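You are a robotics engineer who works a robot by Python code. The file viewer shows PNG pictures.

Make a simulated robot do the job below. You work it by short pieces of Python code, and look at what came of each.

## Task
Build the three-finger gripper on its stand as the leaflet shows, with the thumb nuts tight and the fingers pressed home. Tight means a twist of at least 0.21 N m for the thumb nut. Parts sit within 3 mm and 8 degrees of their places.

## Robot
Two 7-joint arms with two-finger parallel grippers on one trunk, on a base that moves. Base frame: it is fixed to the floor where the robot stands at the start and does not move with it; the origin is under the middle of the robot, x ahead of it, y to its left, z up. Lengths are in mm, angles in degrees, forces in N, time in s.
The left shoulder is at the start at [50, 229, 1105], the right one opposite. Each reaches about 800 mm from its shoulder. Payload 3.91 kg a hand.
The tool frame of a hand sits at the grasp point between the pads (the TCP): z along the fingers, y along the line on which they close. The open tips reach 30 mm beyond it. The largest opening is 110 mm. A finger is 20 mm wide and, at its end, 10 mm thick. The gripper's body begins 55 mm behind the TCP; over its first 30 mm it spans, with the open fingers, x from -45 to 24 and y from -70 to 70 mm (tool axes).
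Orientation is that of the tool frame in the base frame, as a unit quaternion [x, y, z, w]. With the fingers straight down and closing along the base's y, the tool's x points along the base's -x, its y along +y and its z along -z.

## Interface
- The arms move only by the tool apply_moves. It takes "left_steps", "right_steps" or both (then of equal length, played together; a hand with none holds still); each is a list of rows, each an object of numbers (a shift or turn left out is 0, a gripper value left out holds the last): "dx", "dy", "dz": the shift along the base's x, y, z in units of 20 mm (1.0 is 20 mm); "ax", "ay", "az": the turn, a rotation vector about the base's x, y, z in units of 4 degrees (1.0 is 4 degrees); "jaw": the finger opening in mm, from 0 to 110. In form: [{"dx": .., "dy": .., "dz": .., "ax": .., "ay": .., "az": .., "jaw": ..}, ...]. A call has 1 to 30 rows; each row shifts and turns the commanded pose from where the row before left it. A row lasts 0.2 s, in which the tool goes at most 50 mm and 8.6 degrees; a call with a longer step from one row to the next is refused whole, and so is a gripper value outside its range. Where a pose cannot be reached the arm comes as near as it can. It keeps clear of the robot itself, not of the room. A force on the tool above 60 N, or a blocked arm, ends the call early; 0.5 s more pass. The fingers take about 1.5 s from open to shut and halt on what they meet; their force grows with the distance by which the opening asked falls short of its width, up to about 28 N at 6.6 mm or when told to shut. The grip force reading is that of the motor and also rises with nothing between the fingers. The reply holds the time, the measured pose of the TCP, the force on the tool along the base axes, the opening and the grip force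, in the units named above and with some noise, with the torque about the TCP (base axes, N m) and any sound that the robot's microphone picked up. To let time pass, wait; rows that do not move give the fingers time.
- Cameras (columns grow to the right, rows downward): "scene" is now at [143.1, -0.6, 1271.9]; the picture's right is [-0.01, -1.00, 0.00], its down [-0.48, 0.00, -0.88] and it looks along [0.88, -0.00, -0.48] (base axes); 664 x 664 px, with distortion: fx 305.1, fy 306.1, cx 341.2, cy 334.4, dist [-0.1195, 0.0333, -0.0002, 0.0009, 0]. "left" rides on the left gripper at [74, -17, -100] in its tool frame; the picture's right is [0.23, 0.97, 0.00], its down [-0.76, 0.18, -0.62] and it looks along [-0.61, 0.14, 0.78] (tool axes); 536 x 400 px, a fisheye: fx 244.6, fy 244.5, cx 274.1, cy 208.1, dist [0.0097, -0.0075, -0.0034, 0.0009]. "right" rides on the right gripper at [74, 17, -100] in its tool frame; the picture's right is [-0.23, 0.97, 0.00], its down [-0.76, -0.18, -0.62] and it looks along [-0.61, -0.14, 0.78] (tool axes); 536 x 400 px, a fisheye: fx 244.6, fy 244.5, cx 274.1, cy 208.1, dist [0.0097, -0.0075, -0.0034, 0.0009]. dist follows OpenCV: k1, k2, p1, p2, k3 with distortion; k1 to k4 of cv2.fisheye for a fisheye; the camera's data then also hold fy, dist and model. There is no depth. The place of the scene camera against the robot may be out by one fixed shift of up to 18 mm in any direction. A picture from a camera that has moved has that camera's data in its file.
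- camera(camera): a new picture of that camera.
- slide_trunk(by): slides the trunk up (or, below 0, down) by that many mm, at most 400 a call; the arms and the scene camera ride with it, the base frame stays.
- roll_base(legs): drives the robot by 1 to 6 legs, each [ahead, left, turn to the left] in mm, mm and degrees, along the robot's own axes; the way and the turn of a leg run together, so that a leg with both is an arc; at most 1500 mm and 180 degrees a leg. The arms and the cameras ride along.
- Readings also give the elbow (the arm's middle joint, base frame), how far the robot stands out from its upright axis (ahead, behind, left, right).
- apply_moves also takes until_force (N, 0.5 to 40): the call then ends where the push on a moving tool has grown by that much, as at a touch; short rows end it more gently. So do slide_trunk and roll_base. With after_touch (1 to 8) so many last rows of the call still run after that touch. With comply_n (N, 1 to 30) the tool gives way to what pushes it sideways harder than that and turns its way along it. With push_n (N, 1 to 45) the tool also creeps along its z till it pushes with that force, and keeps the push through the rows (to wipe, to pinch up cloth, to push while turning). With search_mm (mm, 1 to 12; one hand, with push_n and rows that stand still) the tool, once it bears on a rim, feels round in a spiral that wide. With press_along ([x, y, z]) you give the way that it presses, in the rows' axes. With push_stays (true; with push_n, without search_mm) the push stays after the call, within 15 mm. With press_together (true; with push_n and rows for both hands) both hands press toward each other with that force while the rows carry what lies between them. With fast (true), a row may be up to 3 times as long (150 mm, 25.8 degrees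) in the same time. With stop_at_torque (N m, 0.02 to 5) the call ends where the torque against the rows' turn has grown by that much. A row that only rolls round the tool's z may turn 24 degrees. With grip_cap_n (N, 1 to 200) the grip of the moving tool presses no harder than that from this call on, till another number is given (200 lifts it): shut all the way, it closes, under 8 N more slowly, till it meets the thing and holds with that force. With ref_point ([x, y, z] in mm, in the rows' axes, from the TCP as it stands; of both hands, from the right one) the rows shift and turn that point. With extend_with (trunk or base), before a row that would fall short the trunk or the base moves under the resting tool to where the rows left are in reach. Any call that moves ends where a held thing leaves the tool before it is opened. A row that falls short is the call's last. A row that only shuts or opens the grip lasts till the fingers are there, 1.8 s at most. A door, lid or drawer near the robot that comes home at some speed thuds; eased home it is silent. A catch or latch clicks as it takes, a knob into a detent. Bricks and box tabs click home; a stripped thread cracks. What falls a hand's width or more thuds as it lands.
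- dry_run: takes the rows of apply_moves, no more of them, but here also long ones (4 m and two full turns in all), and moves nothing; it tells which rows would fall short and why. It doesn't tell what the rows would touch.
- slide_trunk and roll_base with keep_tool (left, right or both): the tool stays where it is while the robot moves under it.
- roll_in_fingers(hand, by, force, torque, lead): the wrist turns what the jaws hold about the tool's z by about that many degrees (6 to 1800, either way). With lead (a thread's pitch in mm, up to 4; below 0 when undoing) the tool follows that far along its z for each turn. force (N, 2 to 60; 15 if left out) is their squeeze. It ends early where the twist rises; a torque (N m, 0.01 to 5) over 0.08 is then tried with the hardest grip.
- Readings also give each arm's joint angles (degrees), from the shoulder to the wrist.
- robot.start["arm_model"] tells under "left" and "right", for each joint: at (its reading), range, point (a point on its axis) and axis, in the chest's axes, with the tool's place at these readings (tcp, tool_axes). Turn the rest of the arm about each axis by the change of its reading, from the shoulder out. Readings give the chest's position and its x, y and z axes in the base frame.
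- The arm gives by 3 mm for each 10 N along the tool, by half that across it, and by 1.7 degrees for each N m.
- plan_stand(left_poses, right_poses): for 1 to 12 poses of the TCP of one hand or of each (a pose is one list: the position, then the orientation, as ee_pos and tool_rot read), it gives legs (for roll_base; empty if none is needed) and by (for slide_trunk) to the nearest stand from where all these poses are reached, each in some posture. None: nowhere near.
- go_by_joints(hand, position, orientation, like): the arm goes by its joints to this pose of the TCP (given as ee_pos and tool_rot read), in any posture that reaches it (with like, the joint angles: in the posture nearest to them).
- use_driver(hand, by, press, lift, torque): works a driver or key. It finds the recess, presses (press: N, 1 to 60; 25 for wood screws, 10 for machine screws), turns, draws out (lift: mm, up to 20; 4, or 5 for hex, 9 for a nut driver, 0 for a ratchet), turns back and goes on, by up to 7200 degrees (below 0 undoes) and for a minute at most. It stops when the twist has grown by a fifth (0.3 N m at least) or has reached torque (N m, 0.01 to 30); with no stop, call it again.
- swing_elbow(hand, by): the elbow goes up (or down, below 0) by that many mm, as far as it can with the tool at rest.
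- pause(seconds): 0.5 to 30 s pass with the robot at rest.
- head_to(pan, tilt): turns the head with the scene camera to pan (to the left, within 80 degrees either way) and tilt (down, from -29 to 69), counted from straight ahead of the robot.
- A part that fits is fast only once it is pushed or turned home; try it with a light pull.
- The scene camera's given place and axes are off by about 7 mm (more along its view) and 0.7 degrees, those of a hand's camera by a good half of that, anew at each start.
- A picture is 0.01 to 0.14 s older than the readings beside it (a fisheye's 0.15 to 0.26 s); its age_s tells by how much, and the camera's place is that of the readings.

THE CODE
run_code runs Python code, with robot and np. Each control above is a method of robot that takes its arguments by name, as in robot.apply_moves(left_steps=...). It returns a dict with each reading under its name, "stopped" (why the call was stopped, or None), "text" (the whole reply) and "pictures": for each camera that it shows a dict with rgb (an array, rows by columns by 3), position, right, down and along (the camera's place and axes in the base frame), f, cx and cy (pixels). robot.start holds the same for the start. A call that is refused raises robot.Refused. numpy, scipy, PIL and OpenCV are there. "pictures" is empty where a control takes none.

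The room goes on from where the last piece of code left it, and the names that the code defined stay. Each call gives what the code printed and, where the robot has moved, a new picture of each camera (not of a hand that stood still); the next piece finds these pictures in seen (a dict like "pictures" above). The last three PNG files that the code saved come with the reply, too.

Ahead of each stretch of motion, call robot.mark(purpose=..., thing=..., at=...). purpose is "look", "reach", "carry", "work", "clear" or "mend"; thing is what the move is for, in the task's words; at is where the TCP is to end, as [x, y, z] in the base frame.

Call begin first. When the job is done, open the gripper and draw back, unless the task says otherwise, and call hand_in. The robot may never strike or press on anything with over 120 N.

Request:
begin()

```text
The code runs in /workdir/runs/start0.
t: 0.0
left_ee_pos: [393.6, 135.4, 1148.9]
left_tool_rot: [-0.002, 1.0, 0.0, 0.0]
left_contact_force: [0.5, 0.1, -0.3]
left_torque: [-0.02, -0.03, -0.01]
left_opening: 110.0
left_grasp_force: 0.1
left_joint angles: [111.6, 34.5, -73.4, 99.2, -65.9, 114.2, -107.3]
left_elbow: [295.9, 387.2, 1205.8]
right_ee_pos: [318.6, -149.9, 1183.1]
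right_tool_rot: [0.0, 1.0, 0.0, -0.001]
right_contact_force: [0.5, 0.5, -0.1]
right_torque: [0.01, -0.03, -0.01]
right_opening: 110.0
right_grasp_force: 0.2
right_joint angles: [119.4, 39.5, -71.0, 108.8, -52.8, 115.2, -98.1]
right_elbow: [268.7, -411.2, 1233.4]
trunk travel left (down, up): [-325.0, 178.0]
robot x, y, heading: [-2.4, -0.9, -0.1]
stands out: [439.0, 295.0, 456.0, 478.0]
chest position: [0.4, 1.0, 1104.6]
chest axes: [[1.0, 0.0, 0.0], [0.0, 1.0, 0.0], [0.0, 0.0, 1.0]]
head pan, tilt: [-0.3, 28.9]
at 0 s; pictures: scene, right, left
```

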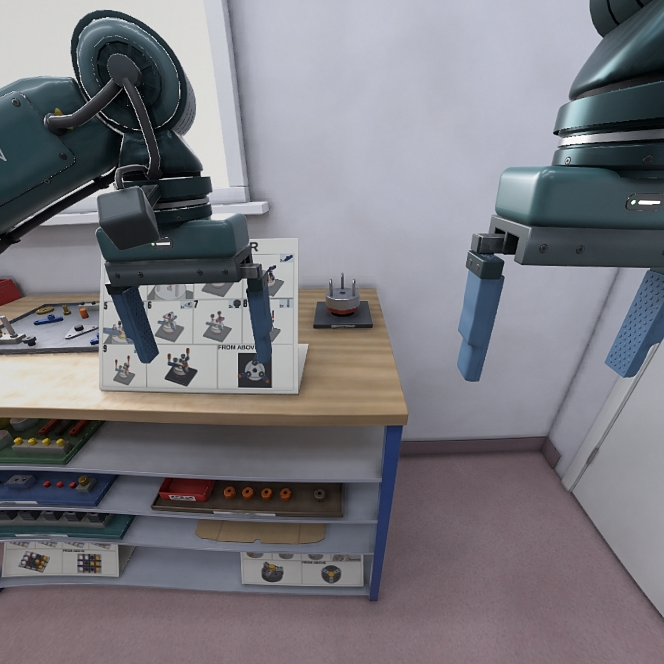

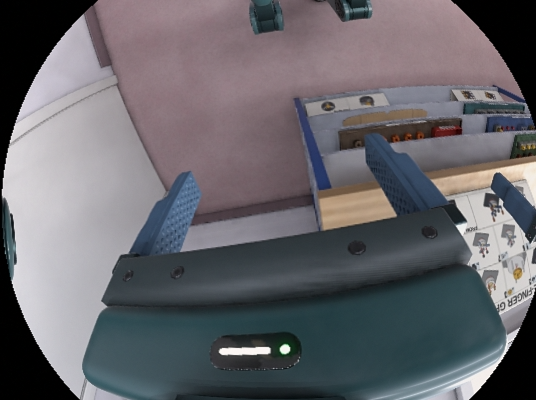

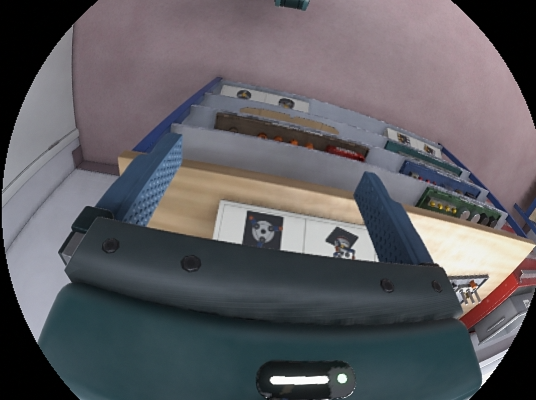

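```python
import cv2, json
from PIL import Image
print(robot.start.keys())
for k,v in robot.start['pictures'].items():
    print(k,{a:(b if a!='rgb' else b.shape) for a,b in v.items()})
print(robot.start['arm_model'])
print(robot.start['text'])
def crop(p,box,s,name):
    im=Image.fromarray(p['rgb']).crop(box)
    im=im.resize((int(im.width*s),int(im.height*s)),Image.LANCZOS)
    im.save(name)
crop(robot.start['pictures']['scene'],(0,220,400,440),3,'a.png')
```

```text
dict_keys(['stopped', 'text', 't', 'left_ee_pos', 'left_tool_rot', 'left_contact_force', 'left_torque', 'left_opening', 'left_grasp_force', 'left_joint angles', 'left_elbow', 'right_ee_pos', 'right_tool_rot', 'right_contact_force', 'right_torque', 'right_opening', 'right_grasp_force', 'right_joint angles', 'right_elbow', 'trunk travel left (down, up)', 'robot x, y, heading', 'stands out', 'chest position', 'chest axes', 'head pan, tilt', 'pictures', 'arm_model'])
scene {'position': array([ 1.4310e+02, -6.0000e-01,  1.2719e+03]), 'right': array([-0.0053, -1.    ,  0.    ]), 'down': array([-0.4839,  0.0026, -0.8751]), 'along': array([ 0.8751, -0.0046, -0.4839]), 'f': 305.1, 'cx': 341.2, 'cy': 334.4, 'fy': 306.1, 'dist': array([-0.1195,  0.0333, -0.0002,  0.0009,  0.    ]), 'model': 'radial', 'age_s': 0.049, 'rgb': (664, 664, 3)}
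right {'position': array([ 245.5, -131.6, 1282.3]), 'right': array([2.290e-01, 9.735e-01, 9.000e-04]), 'down': array([ 0.7617, -0.1798,  0.6225]), 'along': array([ 0.6061, -0.1419, -0.7825]), 'f': 244.6, 'cx': 274.1, 'cy': 208.1, 'fy': 244.5, 'dist': array([ 0.0097, -0.0075, -0.0034,  0.0009]), 'model': 'fisheye', 'age_s': 0.185, 'rgb': (400, 536, 3)}
left {'position': array([ 318.9,  119.9, 1248.4]), 'right': array([-0.2288,  0.9735, -0.0019]), 'down': array([0.7613, 0.1801, 0.6229]), 'along': array([ 0.6067,  0.1411, -0.7823]), 'f': 244.6, 'cx': 274.1, 'cy': 208.1, 'fy': 244.5, 'dist': array([ 0.0097, -0.0075, -0.0034,  0.0009]), 'model': 'fisheye', 'age_s': 0.209, 'rgb': (400, 536, 3)}
{'left': {'at': [111.56, 34.47, -73.38, 99.18, -65.86, 114.23, -107.3], 'range': [[-66.0, 170.0], [-23.0, 147.0], [-147.0, 147.0], [2.0, 144.0], [-164.0, 164.0], [-115.0, 115.0], [-172.0, 172.0]], 'point': [[50.0, 164.6, 0.0], [50.0, 229.0, 0.0], [121.3, 281.6, 28.2], [295.7, 388.7, 103.2], [338.2, 313.8, 150.1], [393.7, 136.3, 234.0], [393.7, 136.2, 179.0]], 'axis': [[0.0, -1.0, 0.0], [-0.3675, 0.0, 0.93], [-0.7667, -0.566, -0.3029], [0.5026, -0.2358, -0.8317], [-0.2719, 0.8701, -0.411], [0.9544, 0.2985, 0.0005], [-0.0006, 0.0005, 1.0]], 'slides': [False, False, False, False, False, False, False], 'tcp': [393.8, 136.2, 44.0], 'tool_axes': [[-1.0, -0.0013, -0.0006], [-0.0013, 1.0, -0.0005], [0.0006, -0.0005, -1.0]]}, 'right': {'at': [119.43, 39.49, -70.99, 108.8, -52.84, 115.16, -98.06], 'range': [[-66.0, 170.0], [-23.0, 147.0], [-147.0, 147.0], [2.0, 144.0], [-164.0, 164.0], [-115.0, 115.0], [-172.0, 172.0]], 'point': [[50.0, -164.6, 0.0], [50.0, -229.0, 0.0], [112.5, -288.1, 35.3], [265.6, -411.5, 129.1], [293.0, -332.9, 180.9], [319.0, -150.2, 267.9], [318.9, -150.1, 212.9]], 'axis':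 [[0.0, -1.0, 0.0], [0.4913, 0.0, -0.871], [0.6722, -0.6359, 0.3792], [-0.6449, -0.2514, 0.7217], [0.1276, 0.8956, 0.4261], [-0.9901, 0.1405, 0.0012], [-0.001, 0.0011, -1.0]], 'slides': [False, False, False, False, False, False, False], 'tcp': [318.8, -150.0, 77.9], 'tool_axes': [[-1.0, 0.0004, 0.001], [0.0004, 1.0, 0.0011], [-0.001, 0.0011, -1.0]]}}
t: 0.0
left_ee_pos: [393.6, 135.4, 1148.9]
left_tool_rot: [-0.002, 1.0, 0.0, 0.0]
left_contact_force: [0.5, 0.1, -0.3]
left_torque: [-0.02, -0.03, -0.01]
left_opening: 110.0
left_grasp_force: 0.1
left_joint angles: [111.6, 34.5, -73.4, 99.2, -65.9, 114.2, -107.3]
left_elbow: [295.9, 387.2, 1205.8]
right_ee_pos: [318.6, -149.9, 1183.1]
right_tool_rot: [0.0, 1.0, 0.0, -0.001]
right_contact_force: [0.5, 0.5, -0.1]
right_torque: [0.01, -0.03, -0.01]
right_opening: 110.0
right_grasp_force: 0.2
right_joint angles: [119.4, 39.5, -71.0, 108.8, -52.8, 115.2, -98.1]
right_elbow: [268.7, -411.2, 1233.4]
trunk travel left (down, up): [-325.0, 178.0]
robot x, y, heading: [-2.4, -0.9, -0.1]
stands out: [439.0, 295.0, 456.0, 478.0]
chest position: [0.4, 1.0, 1104.6]
chest axes: [[1.0, 0.0, 0.0], [0.0, 1.0, 0.0], [0.0, 0.0, 1.0]]
head pan, tilt: [-0.3, 28.9]
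at 0 s; pictures: a.png
```

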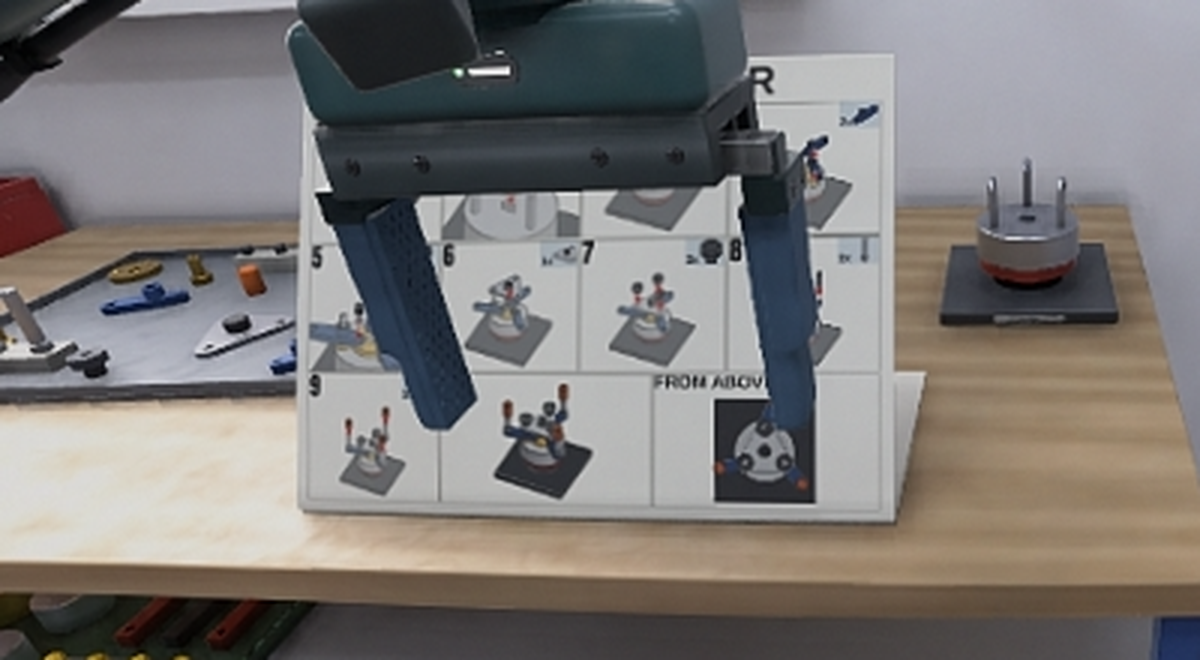

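```python
from scipy.spatial.transform import Rotation as Rot
def ray(p,u,v):
    K=np.array([[p['f'],0,p['cx']],[0,p['fy'],p['cy']],[0,0,1.]])
    pt=np.array([[[u,v]]],float)
    if p['model']=='fisheye':
        x,y=cv2.fisheye.undistortPoints(pt,K,np.array(p['dist'],float))[0,0]
    else:
        x,y=cv2.undistortPointsIter(pt,K,np.array(p['dist'],float),None,None,(3,100,1e-9))[0,0]
    d=p['along']+x*p['right']+y*p['down']
    return d/np.linalg.norm(d)
def onz(p,u,v,z):
    d=ray(p,u,v); return p['position']+d*(z-p['position'][2])/d[2]
def proj(p,P):
    P=np.atleast_2d(np.array(P,float))-p['position']
    c=np.stack([P@p['right'],P@p['down'],P@p['along']],1)
    k=p['dist']
    if p['model']=='fisheye':
        r=np.hypot(c[:,0],c[:,1]); th=np.arctan2(r,c[:,2])
        td=th*(1+k[0]*th**2+k[1]*th**4+k[2]*th**6+k[3]*th**8)
        s=td/np.maximum(r,1e-9)
        return np.stack([p['f']*c[:,0]*s+p['cx'],p['fy']*c[:,1]*s+p['cy']],1)
    x=c[:,0]/c[:,2]; y=c[:,1]/c[:,2]; r2=x*x+y*y
    s=1+k[0]*r2+k[1]*r2**2+k[4]*r2**3
    xd=x*s+2*k[2]*x*y+k[3]*(r2+2*x*x); yd=y*s+k[2]*(r2+2*y*y)+2*k[3]*x*y
    return np.stack([p['f']*xd+p['cx'],p['fy']*yd+p['cy']],1)
def tri(obs):
    A=np.zeros((3,3));b=np.zeros(3)
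    for p,u,v in obs:
        d=ray(p,u,v);M=np.eye(3)-np.outer(d,d);A+=M;b+=M@p['position']
    X=np.linalg.solve(A,b)
    return X,[np.round(proj(p,X)[0]-[u,v],1) for p,u,v in obs]
np.set_printoptions(precision=2,suppress=True,linewidth=150)
S0=robot.start['pictures']['scene'];L0=robot.start['pictures']['left'];R0=robot.start['pictures']['right']
print(onz(S0,374,600,0),onz(S0,548,437,0))
print(tri([(S0,408,415),(L0,118,153),(R0,318,192)]))
robot.mark(purpose='look',thing='parts tray and bench',at=[393.6,135.4,1148.9])
r=robot.head_to(pan=42,tilt=29)
print(r['text'])
```

```text
[ 548.31 -115.38    0.  ] [ 1257.53 -1159.36     0.  ]
(array([ 523.19, -112.4 ,  905.5 ]), [array([-2. ,  0.1]), array([-0.2, -2.2]), array([-0.8,  2.2])])
t: 1.5
left_ee_pos: [393.6, 135.4, 1148.9]
left_tool_rot: [-0.002, 1.0, 0.0, 0.0]
left_contact_force: [-0.1, 0.5, -1.1]
left_torque: [0.0, 0.01, -0.02]
left_opening: 110.0
left_grasp_force: 0.1
left_joint angles: [111.6, 34.5, -73.4, 99.2, -65.9, 114.2, -107.3]
left_elbow: [295.9, 387.2, 1205.8]
right_ee_pos: [318.6, -149.9, 1183.1]
right_tool_rot: [0.0, 1.0, 0.0, -0.001]
right_contact_force: [-0.5, 0.1, 0.1]
right_torque: [-0.02, 0.01, -0.02]
right_opening: 110.0
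right_grasp_force: 0.2
right_joint angles: [119.4, 39.5, -71.0, 108.8, -52.8, 115.2, -98.1]
right_elbow: [268.7, -411.2, 1233.4]
trunk travel left (down, up): [-325.0, 178.0]
robot x, y, heading: [-2.4, -0.9, -0.1]
stands out: [439.0, 295.0, 456.0, 478.0]
chest position: [0.4, 1.0, 1104.6]
chest axes: [[1.0, 0.0, 0.0], [0.0, 1.0, 0.0], [0.0, 0.0, 1.0]]
head pan, tilt: [41.9, 28.9]
at 1 s; pictures: scene
```

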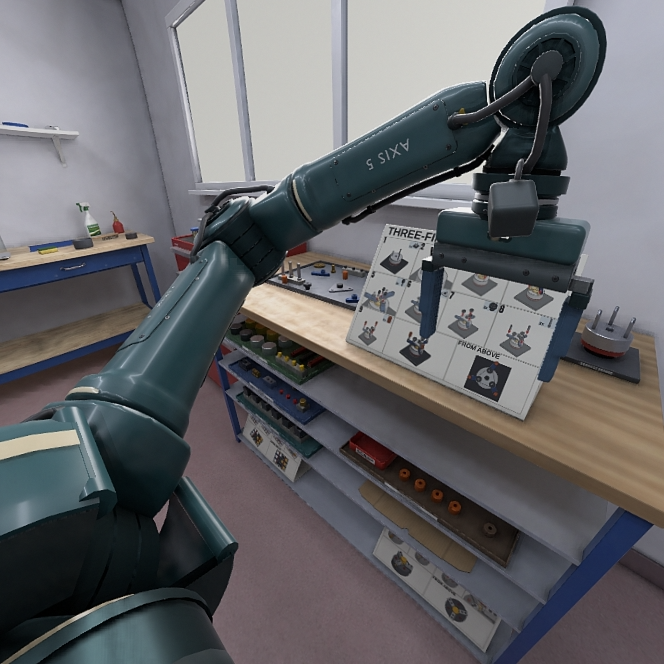

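```python
S1=seen['scene']
print({a:b for a,b in S1.items() if a!='rgb'})
crop(S1,(240,210,440,380),5,'a.png')
crop(S1,(440,250,664,440),5,'b.png')
Z=903
for n,(p,u,v) in dict(lbl=(S0,100,390),lbr=(S0,298,393),lback=(S0,309,344),standFL=(S0,313,327),standFR=(S0,373,327),standBR=(S0,368,302),tabBR=(S0,376,289),trayF=(S0,0,354),trayF2=(S0,99,351),trayB=(S0,99,302),lbl1=(S1,346,341),lbr1=(S1,524,420),sFR=(S1,640,382)).items():
    print(n,onz(p,u,v,Z))
print(tri([(S0,100,390),(S1,346,341)]))
print(tri([(S0,298,393),(S1,524,420)]))
```

```text
{'position': array([ 114. ,   76. , 1271.9]), 'right': array([ 0.67, -0.74,  0.  ]), 'down': array([-0.36, -0.32, -0.88]), 'along': array([ 0.65,  0.58, -0.48]), 'f': 305.1, 'cx': 341.2, 'cy': 334.4, 'fy': 306.1, 'dist': array([-0.12,  0.03, -0.  ,  0.  ,  0.  ]), 'model': 'radial', 'age_s': 0.045}
lbl [584.58 477.75 903.  ]
lbr [585.43  77.72 903.  ]
lback [763.8   72.41 903.  ]
standFL [850.5   69.47 903.  ]
standFR [849.66 -87.5  903.  ]
standBR [1016.53  -88.21  903.  ]
tabBR [1130.59 -125.23  903.  ]
trayF [714.19 842.96 903.  ]
trayF2 [729.94 586.16 903.  ]
trayB [1040.6   816.84  903.  ]
lbl1 [593.75 491.38 903.  ]
lbr1 [594.65  86.64 903.  ]
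sFR [876.11 -83.02 903.  ]
(array([616.26, 511.3 , 881.16]), [array([-0.5, -1.7]), array([-0.1,  1.5])])
(array([627.68,  86.11, 872.78]), [array([-0.6, -1.9]), array([-0.1,  2.2])])
at 1 s; pictures: a.png, b.png
```

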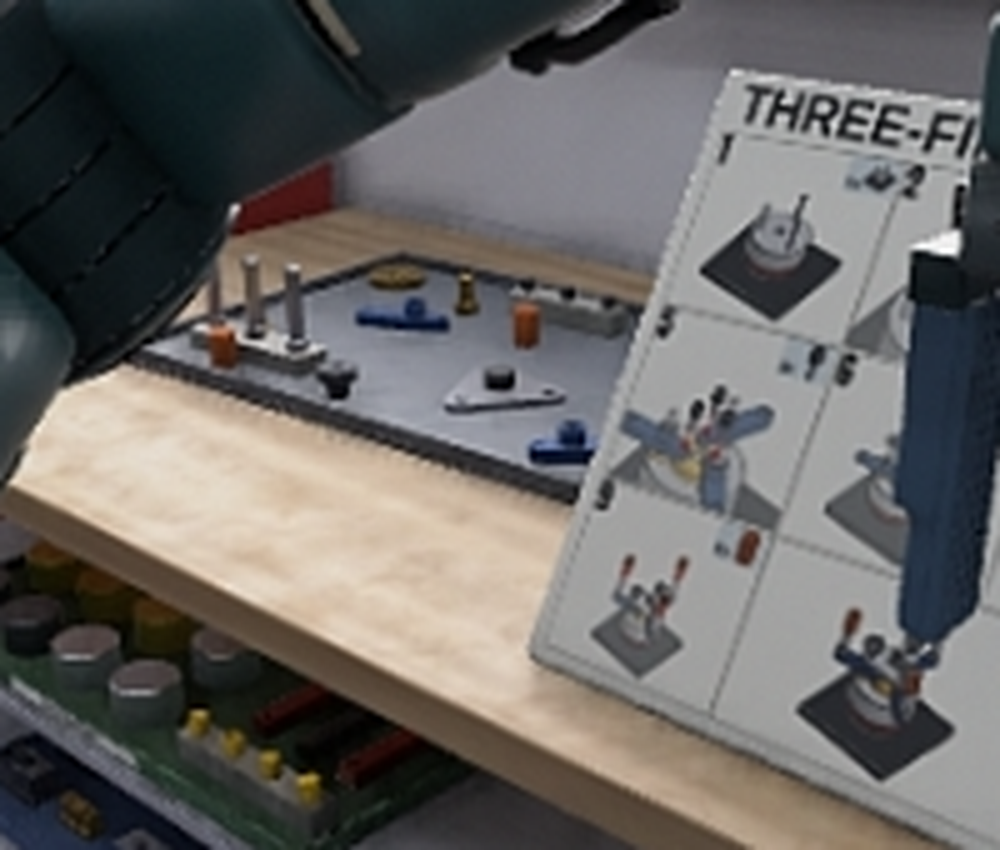

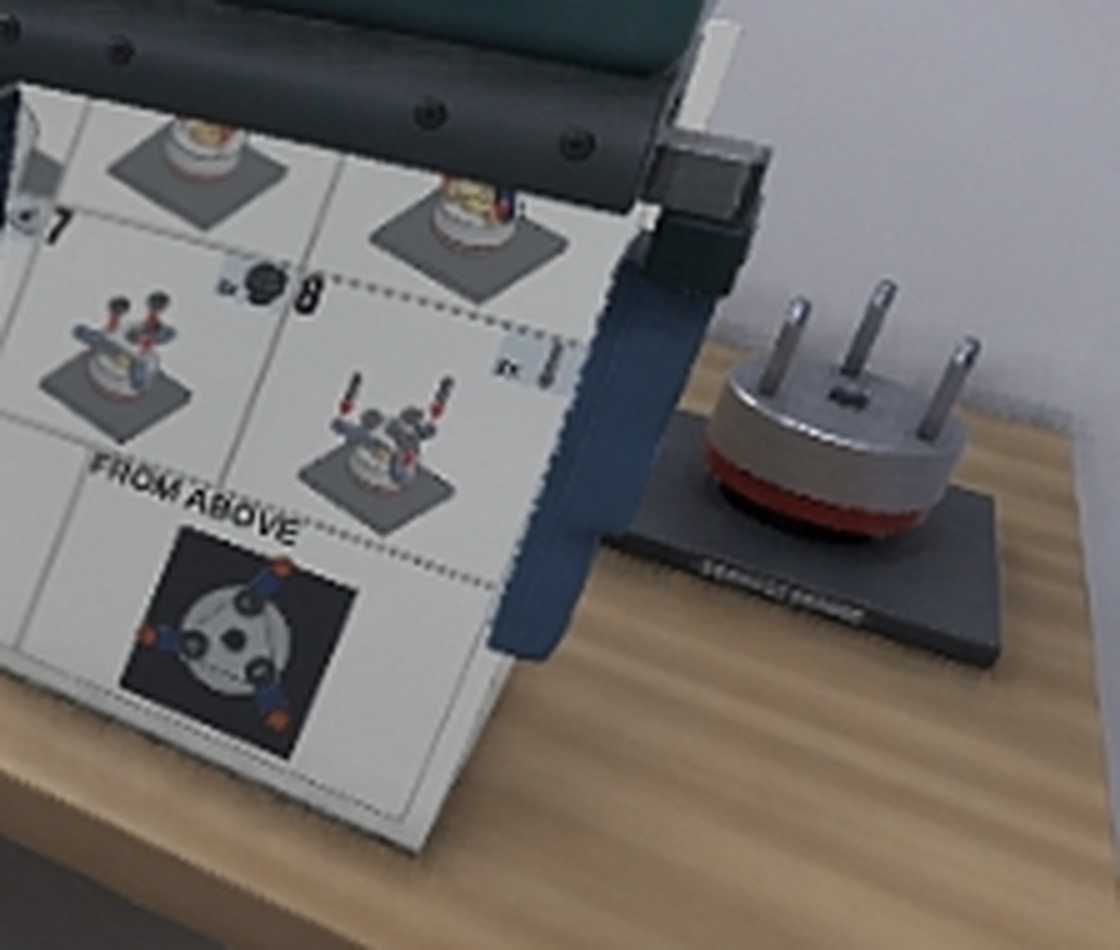

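```python
print(onz(R0,268,32,0),onz(R0,357,18,0),onz(L0,293,8,0))
D=[0,1,0,0]
def ps(l=None,r=None):
    kw={}
    if l: kw['left_poses']=l
    if r: kw['right_poses']=r
    try:
        o=robot.plan_stand(**kw)
        print(l,r,'->',o if not isinstance(o,dict) else {k:v for k,v in o.items() if k!='pictures'})
    except Exception as e: print('err',e)
ps(r=[[930,-10,980]+D])
ps(l=[[930,-10,980]+D])
ps(l=[[800,700,920]+D])
ps(l=[[1000,700,920]+D])
ps(l=[[900,700,920]+D])
ps(l=[[900,700,920]+D],r=[[930,-10,980]+D])
```

```text
[ 180.86 -145.28    0.  ] [174.   303.31   0.  ] [121.44 160.42   0.  ]
None [[930, -10, 980, 0, 1, 0, 0]] -> {'stopped': None, 'text': 'legs: [[225.0, 0.0, 0.0], [0.0, 0.0, 60.0]]\nby: 0.0', 'legs': [[225.0, 0.0, 0.0], [0.0, 0.0, 60.0]], 'by': 0.0}
[[930, -10, 980, 0, 1, 0, 0]] None -> {'stopped': None, 'text': 'legs: [[375.0, -375.0, 0.0], [0.0, 0.0, -15.0]]\nby: 0.0', 'legs': [[375.0, -375.0, 0.0], [0.0, 0.0, -15.0]], 'by': 0.0}
[[800, 700, 920, 0, 1, 0, 0]] None -> {'stopped': None, 'text': 'legs: [[225.0, 375.0, 0.0], [0.0, 0.0, -15.0]]\nby: 0.0', 'legs': [[225.0, 375.0, 0.0], [0.0, 0.0, -15.0]], 'by': 0.0}
[[1000, 700, 920, 0, 1, 0, 0]] None -> {'stopped': None, 'text': 'legs: [[225.0, 600.0, 0.0], [0.0, 0.0, -60.0]]\nby: 0.0', 'legs': [[225.0, 600.0, 0.0], [0.0, 0.0, -60.0]], 'by': 0.0}
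[[900, 700, 920, 0, 1, 0, 0]] None -> {'stopped': None, 'text': 'legs: [[225.0, 450.0, 0.0], [0.0, 0.0, -60.0]]\nby: 0.0', 'legs': [[225.0, 450.0, 0.0], [0.0, 0.0, -60.0]], 'by': 0.0}
[[900, 700, 920, 0, 1, 0, 0]] [[930, -10, 980, 0, 1, 0, 0]] -> {'stopped': None, 'text': 'legs: None\nby: None', 'legs': None, 'by': None}
at 1 s; pictures: scene
```

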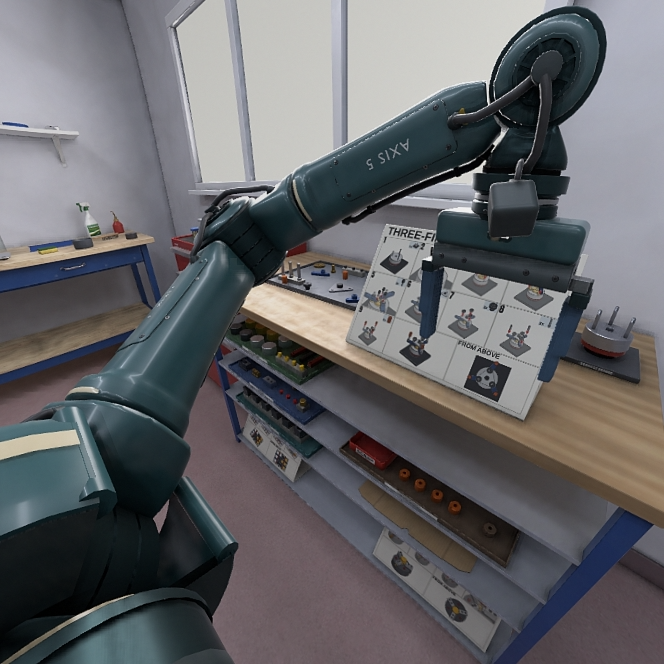

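```python
ST=dict(r)
def upd(o):
    global ST
    ST={**ST,**{k:v for k,v in o.items() if k!='pictures'}}
    return o
def pose(h):
    return np.array(ST[h+'_ee_pos'],float),Rot.from_quat(ST[h+'_tool_rot'])
def brief(o,hs=('right',)):
    s='t %.1f stopped %s base %s'%(o['t'],o['stopped'],o.get('robot x, y, heading'))
    for h in hs:
        R=Rot.from_quat(o[h+'_tool_rot']).as_matrix()
        s+='\n %s pos %s z-axis %s yaw %.1f F %s T %s open %s grip %s\n  joints %s elbow %s'%(h,o[h+'_ee_pos'],np.round(R[:,2],3),np.degrees(np.arctan2(-R[1,0],-R[0,0])),o[h+'_contact_force'],o[h+'_torque'],o[h+'_opening'],o[h+'_grasp_force'],o[h+'_joint angles'],o[h+'_elbow'])
    known=('t:','left_','right_','trunk travel','robot x','stands out','chest','head pan')
    for l in o['text'].split('\n'):
        if not l.startswith(known): s+='\n  > '+l
    print(s)
def down(yaw):
    return Rot.from_euler('z',yaw,degrees=True)*Rot.from_quat([0,1,0,0])
def rows_to(p0,R0,p1,R1,jaw=None,step=40,astep=7.5,n=None):
    d=np.array(p1,float)-p0; w=(R1*R0.inv()).as_rotvec(degrees=True)
    if n is None: n=int(max(1,np.ceil(np.linalg.norm(d)/step),np.ceil(np.linalg.norm(w)/astep)))
    rows=[]
    for i in range(n):
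        row=dict(dx=d[0]/n/20,dy=d[1]/n/20,dz=d[2]/n/20,ax=w[0]/n/4,ay=w[1]/n/4,az=w[2]/n/4)
        row={k:float(v) for k,v in row.items()}
        if jaw is not None: row['jaw']=float(jaw)
        rows.append(row)
    return rows
pl,Rl=pose('left');pr,Rr=pose('right')
lr=rows_to(pl,Rl,[350,400,1149],down(0),n=7); rr=rows_to(pr,Rr,[318,-320,1160],down(0),n=7)
print(robot.dry_run(left_steps=lr,right_steps=rr)['text'])
```

```text
every row is in reach
at 1 s; pictures: scene
```

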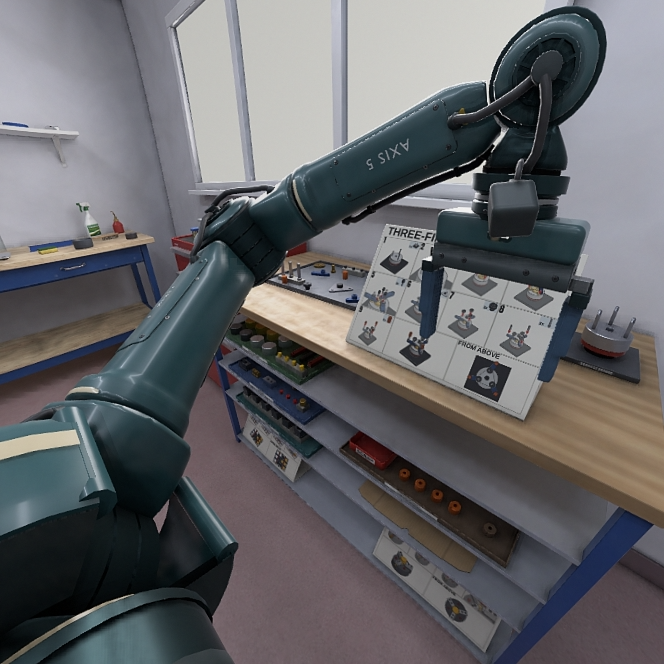

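```python
robot.mark(purpose='look',thing='leaflet',at=[570,680,1149])
o=upd(robot.apply_moves(left_steps=lr,right_steps=rr)); brief(o,('left','right'))
o=upd(robot.roll_base(legs=[[220,280,0]])); brief(o,('left','right')); print(o['stands out'])
o=upd(robot.head_to(pan=0,tilt=36))
def shot(cam,n=1):
    acc=None
    for i in range(n):
        p=robot.camera(camera=cam)['pictures'][cam]
        acc=p['rgb'].astype(float) if acc is None else acc+p['rgb']
    p=dict(p); p['rgb']=np.clip(np.round(acc/n),0,255).astype(np.uint8)
    return p
S2=shot('scene',4)
crop(S2,(150,200,530,480),3.5,'a.png')
```

```text
t 3.4 stopped None base [-2.4, -0.9, -0.1]
 left pos [351.2, 401.9, 1149.1] z-axis [ 0. -0. -1.] yaw 0.1 F [0.8, 1.0, 0.3] T [0.0, 0.02, 0.03] open 110.0 grip 0.1
  joints [153.9, 71.8, -121.6, 101.2, -65.6, 115.6, -150.4] elbow [105.9, 519.6, 1201.8]
 right pos [318.7, -321.0, 1159.5] z-axis [-0.  0. -1.] yaw -0.0 F [-0.5, -0.8, 0.7] T [0.0, 0.0, 0.03] open 110.0 grip 0.0
  joints [144.1, 68.3, -104.1, 111.9, -56.4, 115.6, -131.0] elbow [132.3, -510.1, 1208.9]
  > left joints allow a turn about the tool's z of: [20.0, -320.0]
  > right joints allow a turn about the tool's z of: [310.0, -40.0]
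t 6.6 stopped None base [217.4, 284.4, 0.7]
 left pos [564.9, 691.3, 1148.3] z-axis [ 0.  0. -1.] yaw 0.8 F [0.2, 0.4, 0.6] T [-0.01, -0.02, 0.01] open 110.0 grip 0.1
  joints [153.7, 71.8, -121.5, 101.2, -65.7, 115.6, -150.3] elbow [319.4, 805.0, 1202.4]
 right pos [541.5, -31.8, 1158.3] z-axis [-0.  0. -1.] yaw 0.7 F [-0.8, 0.6, 0.3] T [0.02, -0.02, -0.02] open 110.0 grip 0.1
  joints [144.1, 68.2, -104.1, 111.9, -56.4, 115.6, -131.0] elbow [355.8, -221.6, 1210.5]
[397.0, 295.0, 583.0, 576.0]
at 8 s; pictures: scene, right, left, a.png
```

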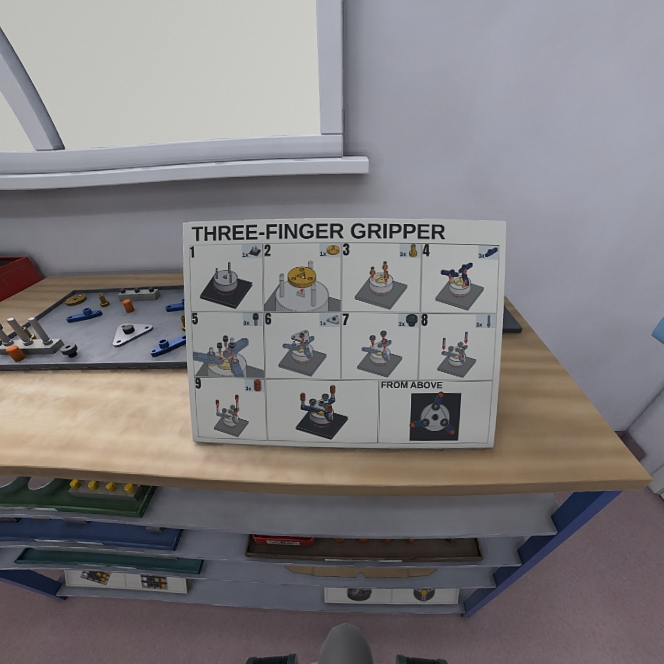

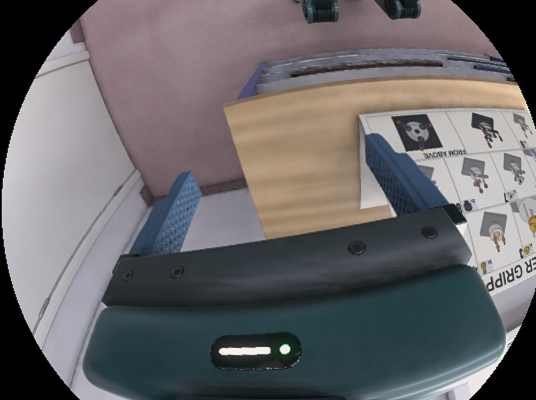

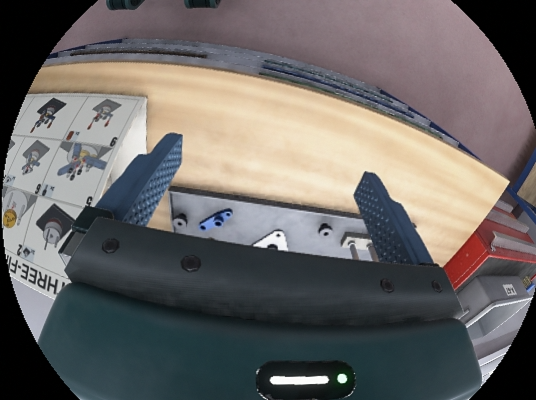

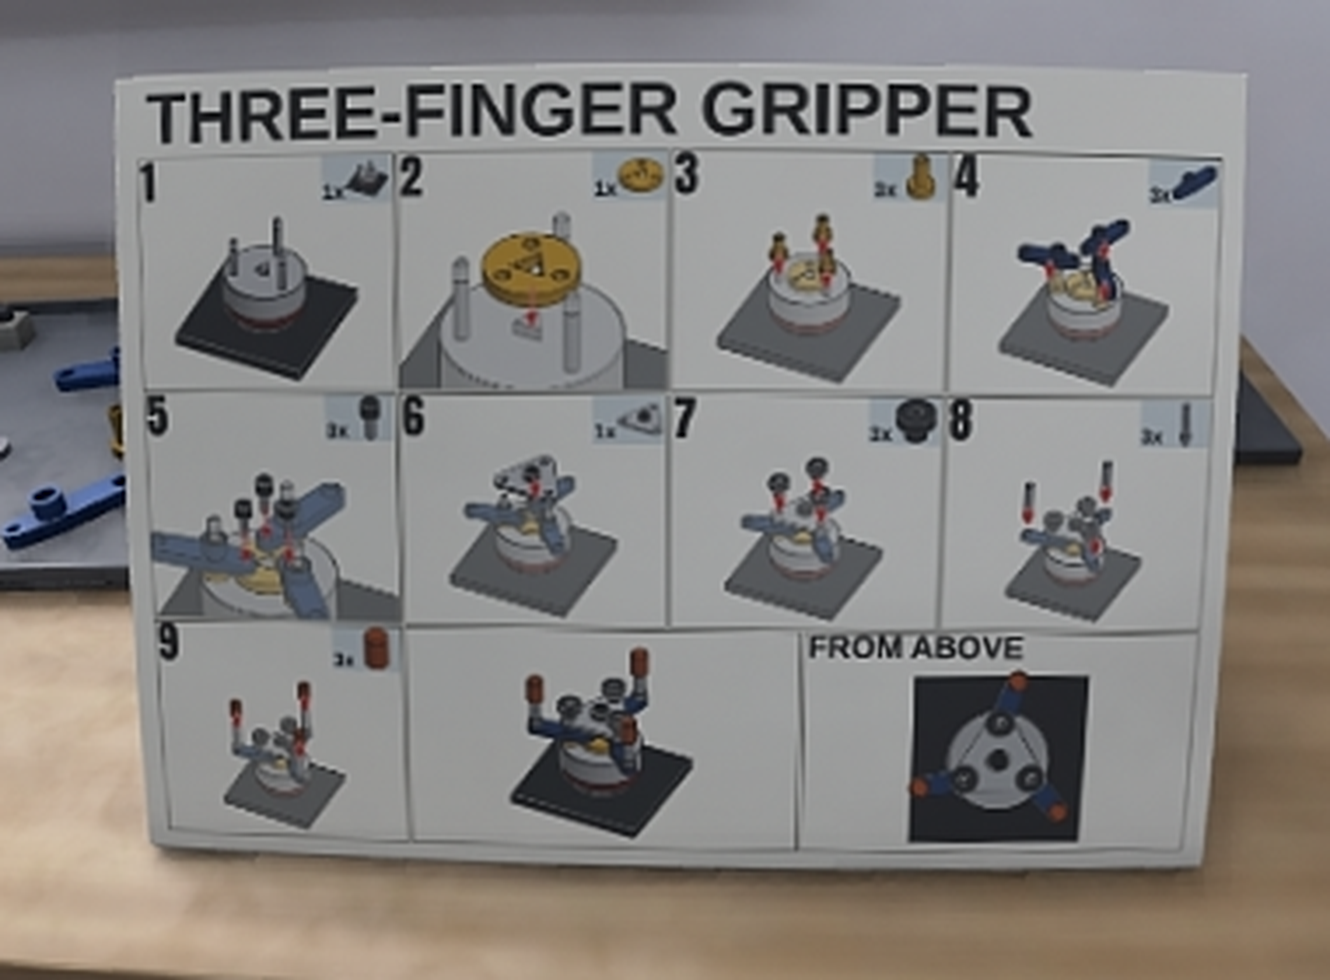

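```python
L2=shot('left',3);R2=shot('right',3);S2=shot('scene',8)
print('leaf BL',tri([(S0,100,390),(S2,193,441),(L2,146,96)]))
print('leaf BR',tri([(S0,298,393),(S2,493,447),(R2,359,114)]))
print('leaf TR',tri([(S0,298,238),(S2,506,221)]))
print('leaf TL',tri([(S1,386,224),(S2,183,222)]))
print('table corner',tri([(S0,408,415),(S2,652,479),(R2,224,106),(L0,118,153),(R0,318,192)]))
print('stand FR',tri([(S0,373,327),(S2,521,332)]))
crop(S2,(262,240,502,312),6,'a.png')
crop(S2,(185,310,425,382),6,'b.png')
crop(S2,(262,378,502,448),6,'c.png')
```

```text
leaf BL (array([598.78, 496.57, 892.07]), [array([-1.7, -0.4]), array([2.4, 0.8]), array([0.4, 0.6])])
leaf BR (array([591.11,  84.63, 901.4 ]), [array([-3.3, -1.3]), array([-0.6, -0.6]), array([-4.7, -1. ])])
leaf TR (array([ 747.52,   80.34, 1153.65]), [array([ 0. , -0.8]), array([-0.3,  1.2])])
leaf TL (array([ 727.45,  488.09, 1158.36]), [array([-0.2,  0.2]), array([ 0.2, -0.5])])
table corner (array([ 535.95, -113.96,  894.32]), [array([-3.2, -0.3]), array([0.8, 3.7]), array([-5. , -2.8]), array([2.8, 1.1]), array([-1.6,  4.2])])
stand FR (array([871.92, -90.36, 892.02]), [array([ 0. , -0.2]), array([-0.1,  0.3])])
at 8 s; pictures: a.png, b.png, c.png
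```

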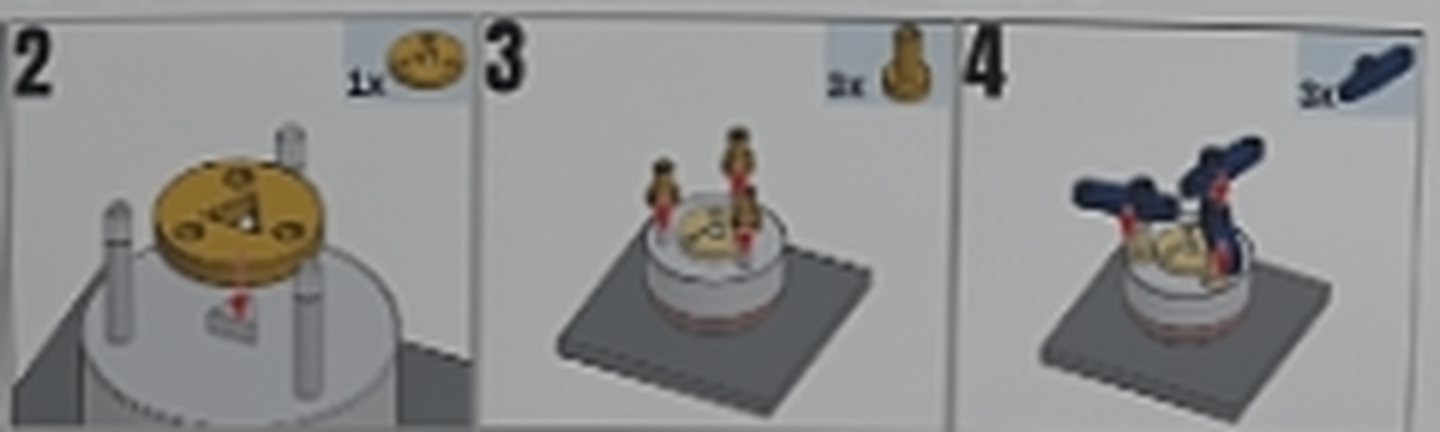

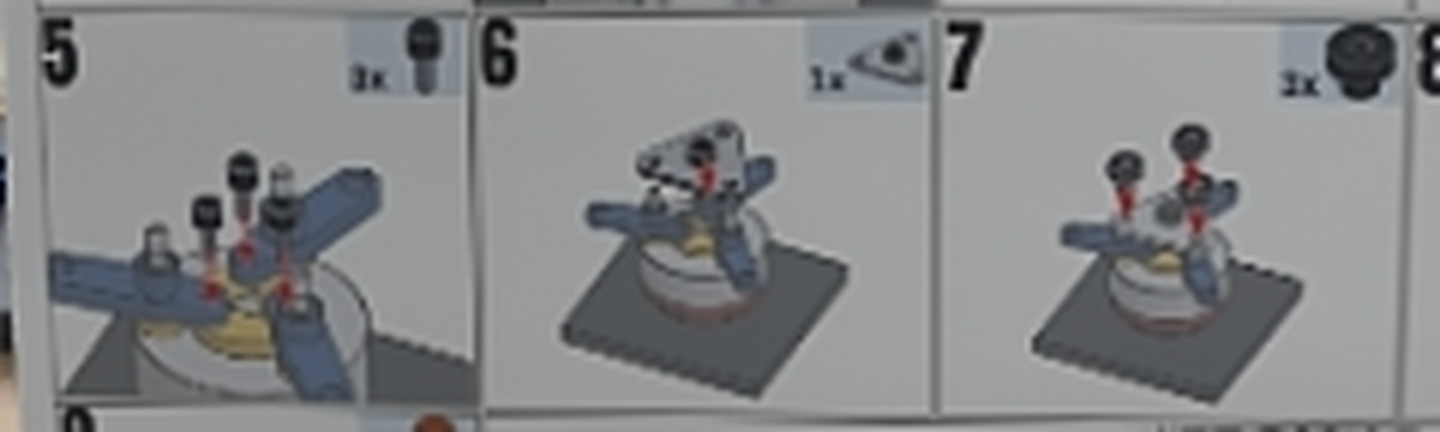

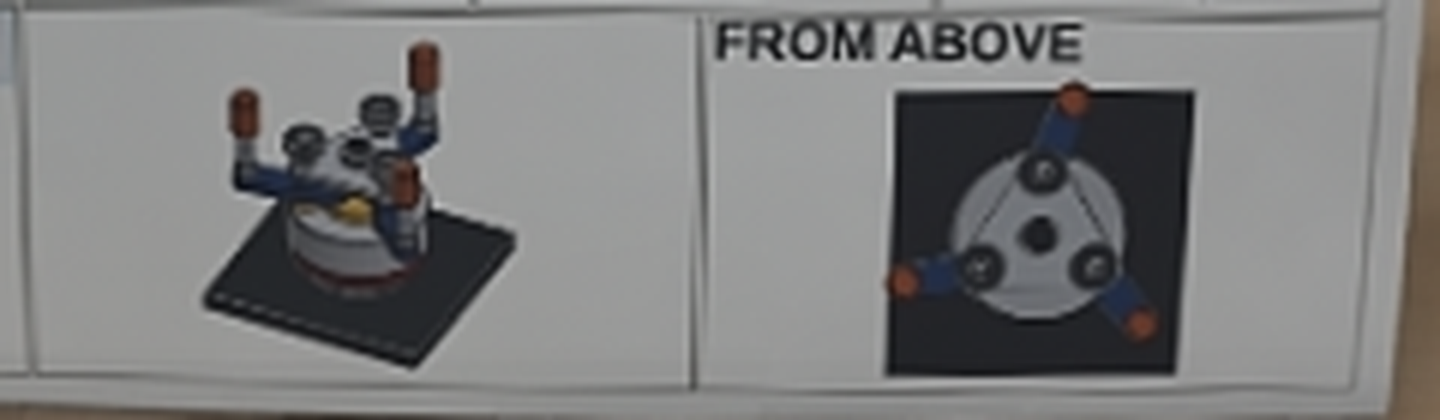

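```python
crop(S2,(0,260,200,380),7,'a.png')
crop(L2,(140,170,420,280),5,'b.png')
Z=896
for n,(p,u,v) in dict(disc=(S2,76,300),bush=(S2,104,305),lever1=(S2,84,317),tip1=(S2,127,310),pinrack=(S2,139,297),cover=(S2,132,337),lever2=(S2,168,349),nut1=(S2,70,355),tip2=(S2,16,358),frack=(S2,20,351),trayBL=(S2,68,291),trayFR=(L2,170,187),nutL=(L2,180,224),leverL=(L2,216,220),coverL=(L2,272,243),nutL2=(L2,325,232),rackL=(L2,357,240)).items():
    print(n,onz(p,u,v,Z))
print('wheels',onz(S2,272,658,150),onz(S2,422,658,150),onz(S2,345,624,300), onz(R2,322,22,50),onz(R2,404,18,50),onz(L2,123,10,50),onz(L2,201,8,50))
AM=robot.start['arm_model']['left']
def fk(q,full=False):
    # chest axes
    R=np.eye(3);t=np.zeros(3);pts=[]
    for i in range(7):
        a=np.array(AM['axis'][i]);a=a/np.linalg.norm(a);p=np.array(AM['point'][i])
        pts.append(R@p+t)
        Ri=Rot.from_rotvec(a*np.radians(q[i]-AM['at'][i])).as_matrix()
        t=t+R@(p-Ri@p);R=R@Ri
    P=R@np.array(AM['tcp'])+t;Rt=R@np.array(AM['tool_axes']).T
    return (P,Rt,np.array(pts)) if full else (P,Rt)
P,Rt,pts=fk(ST['left_joint angles'],True)
C=np.array(ST['chest axes']).T;c=np.array(ST['chest position'])
print(C@P+c,ST['left_ee_pos'],C@pts[3]+c,ST['left_elbow'],ST['chest position'],ST['trunk travel left (down, up)'])
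```

```text
disc [997.06 996.77 896.  ]
bush [970.29 894.06 896.  ]
lever1 [914.91 909.42 896.  ]
tip1 [945.89 813.67 896.  ]
pinrack [1009.57  819.11  896.  ]
cover [837.86 734.36 896.  ]
lever2 [800.09 633.11 896.  ]
nut1 [775.89 835.6  896.  ]
tip2 [763.59 947.59 896.  ]
frack [785.49 960.   896.  ]
trayBL [1048.32 1063.38  896.  ]
trayFR [761.27 544.51 896.  ]
nutL [850.72 563.99 896.  ]
leverL [819.88 638.42 896.  ]
coverL [855.64 760.14 896.  ]
nutL2 [799.05 857.73 896.  ]
rackL [806.08 937.41 896.  ]
wheels [435.2 470.8 150. ] [441.06  76.8  150.  ] [487.66 280.19 300.  ] [400.11 223.99  50.  ] [393.31 647.38  50.  ] [ 385.81 -119.32   50.  ] [376.2  305.29  50.  ]
[ 564.32  690.97 1148.89] [565.1, 691.8, 1148.2] [ 321.7   804.04 1201.77] [323.2, 805.9, 1199.0] [219.0, 284.5, 1105.0] [-325.0, 178.0]
at 8 s; pictures: a.png, b.png
```

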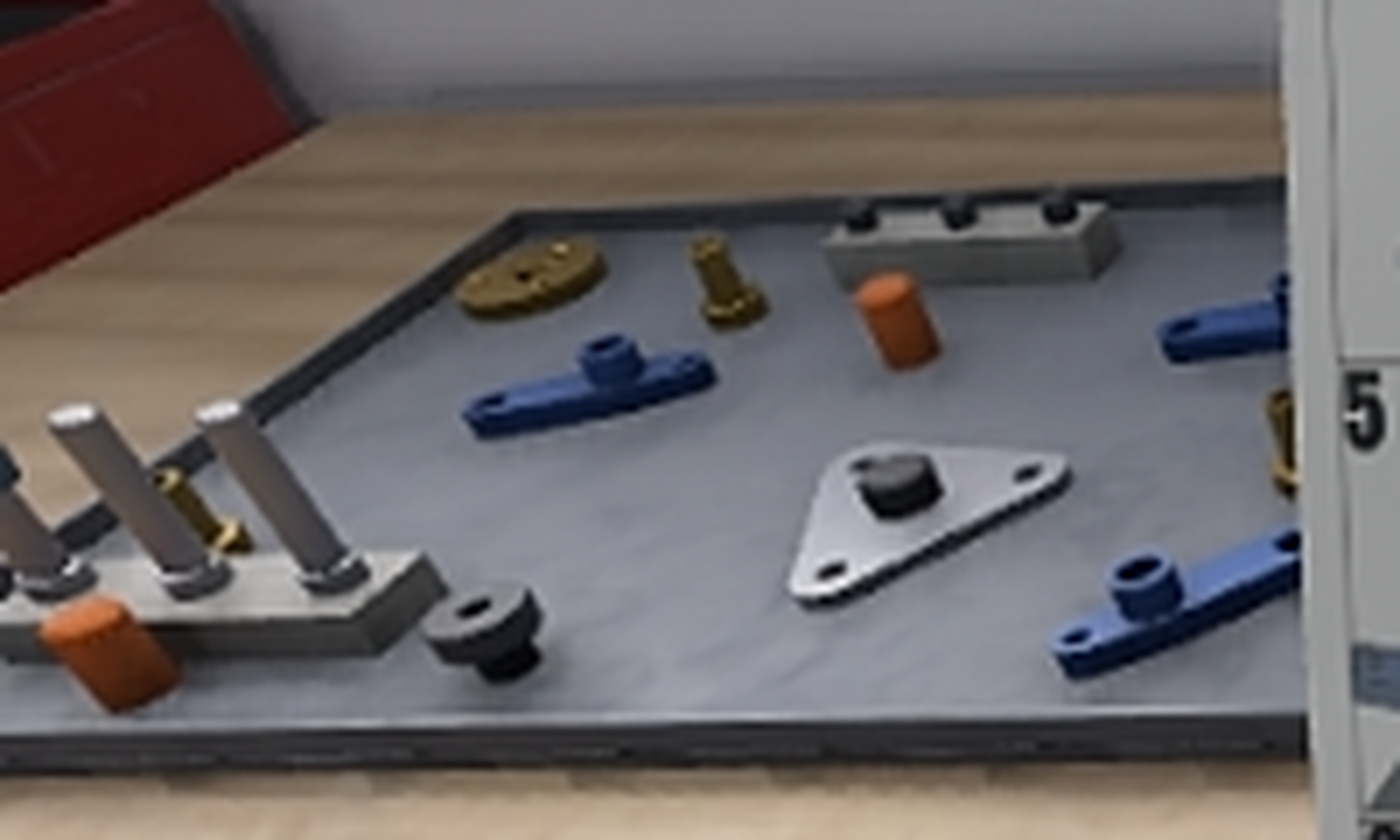

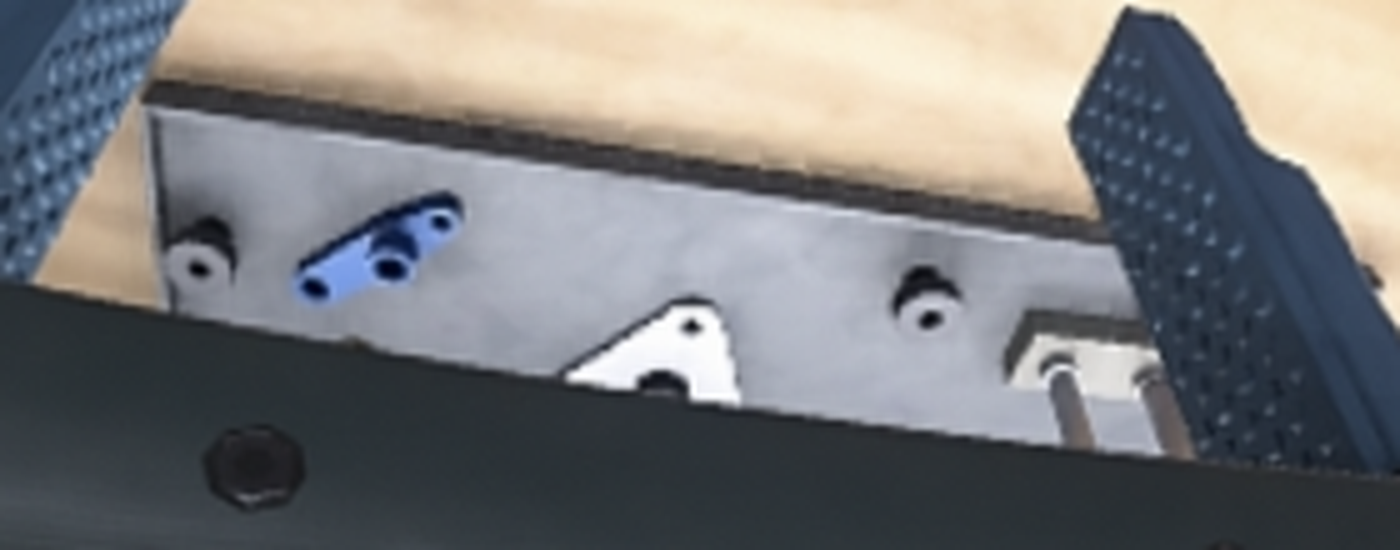

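```python
robot.mark(purpose='reach',thing='drive disc',at=[1000,1000,1050])
o=upd(robot.slide_trunk(by=170)); brief(o,('left',))
o=upd(robot.roll_base(legs=[[0,0,-60.7]])); brief(o,('left',)); print(o['stands out'])
L3=shot('left',4)
crop(L3,(150,100,400,280),5,'a.png')
```

```text
t 10.7 stopped None base [217.6, 284.7, 0.7]
 left pos [565.2, 690.9, 1317.6] z-axis [ 0.  0. -1.] yaw 0.8 F [0.3, -0.7, -0.1] T [-0.02, 0.0, 0.0] open 110.0 grip 0.1
  joints [153.5, 72.0, -121.4, 101.4, -65.9, 115.5, -150.3] elbow [318.7, 805.0, 1371.7]
t 13.7 stopped None base [218.6, 285.7, -60.1]
 left pos [741.9, 181.5, 1318.7] z-axis [ 0. -0. -1.] yaw -60.2 F [0.5, -0.4, -0.4] T [0.02, -0.04, 0.02] open 110.0 grip 0.0
  joints [153.6, 71.9, -121.3, 101.3, -65.8, 115.6, -150.3] elbow [722.9, 448.7, 1372.2]
[398.0, 295.0, 583.0, 576.0]
at 14 s; pictures: scene, right, left, a.png
```

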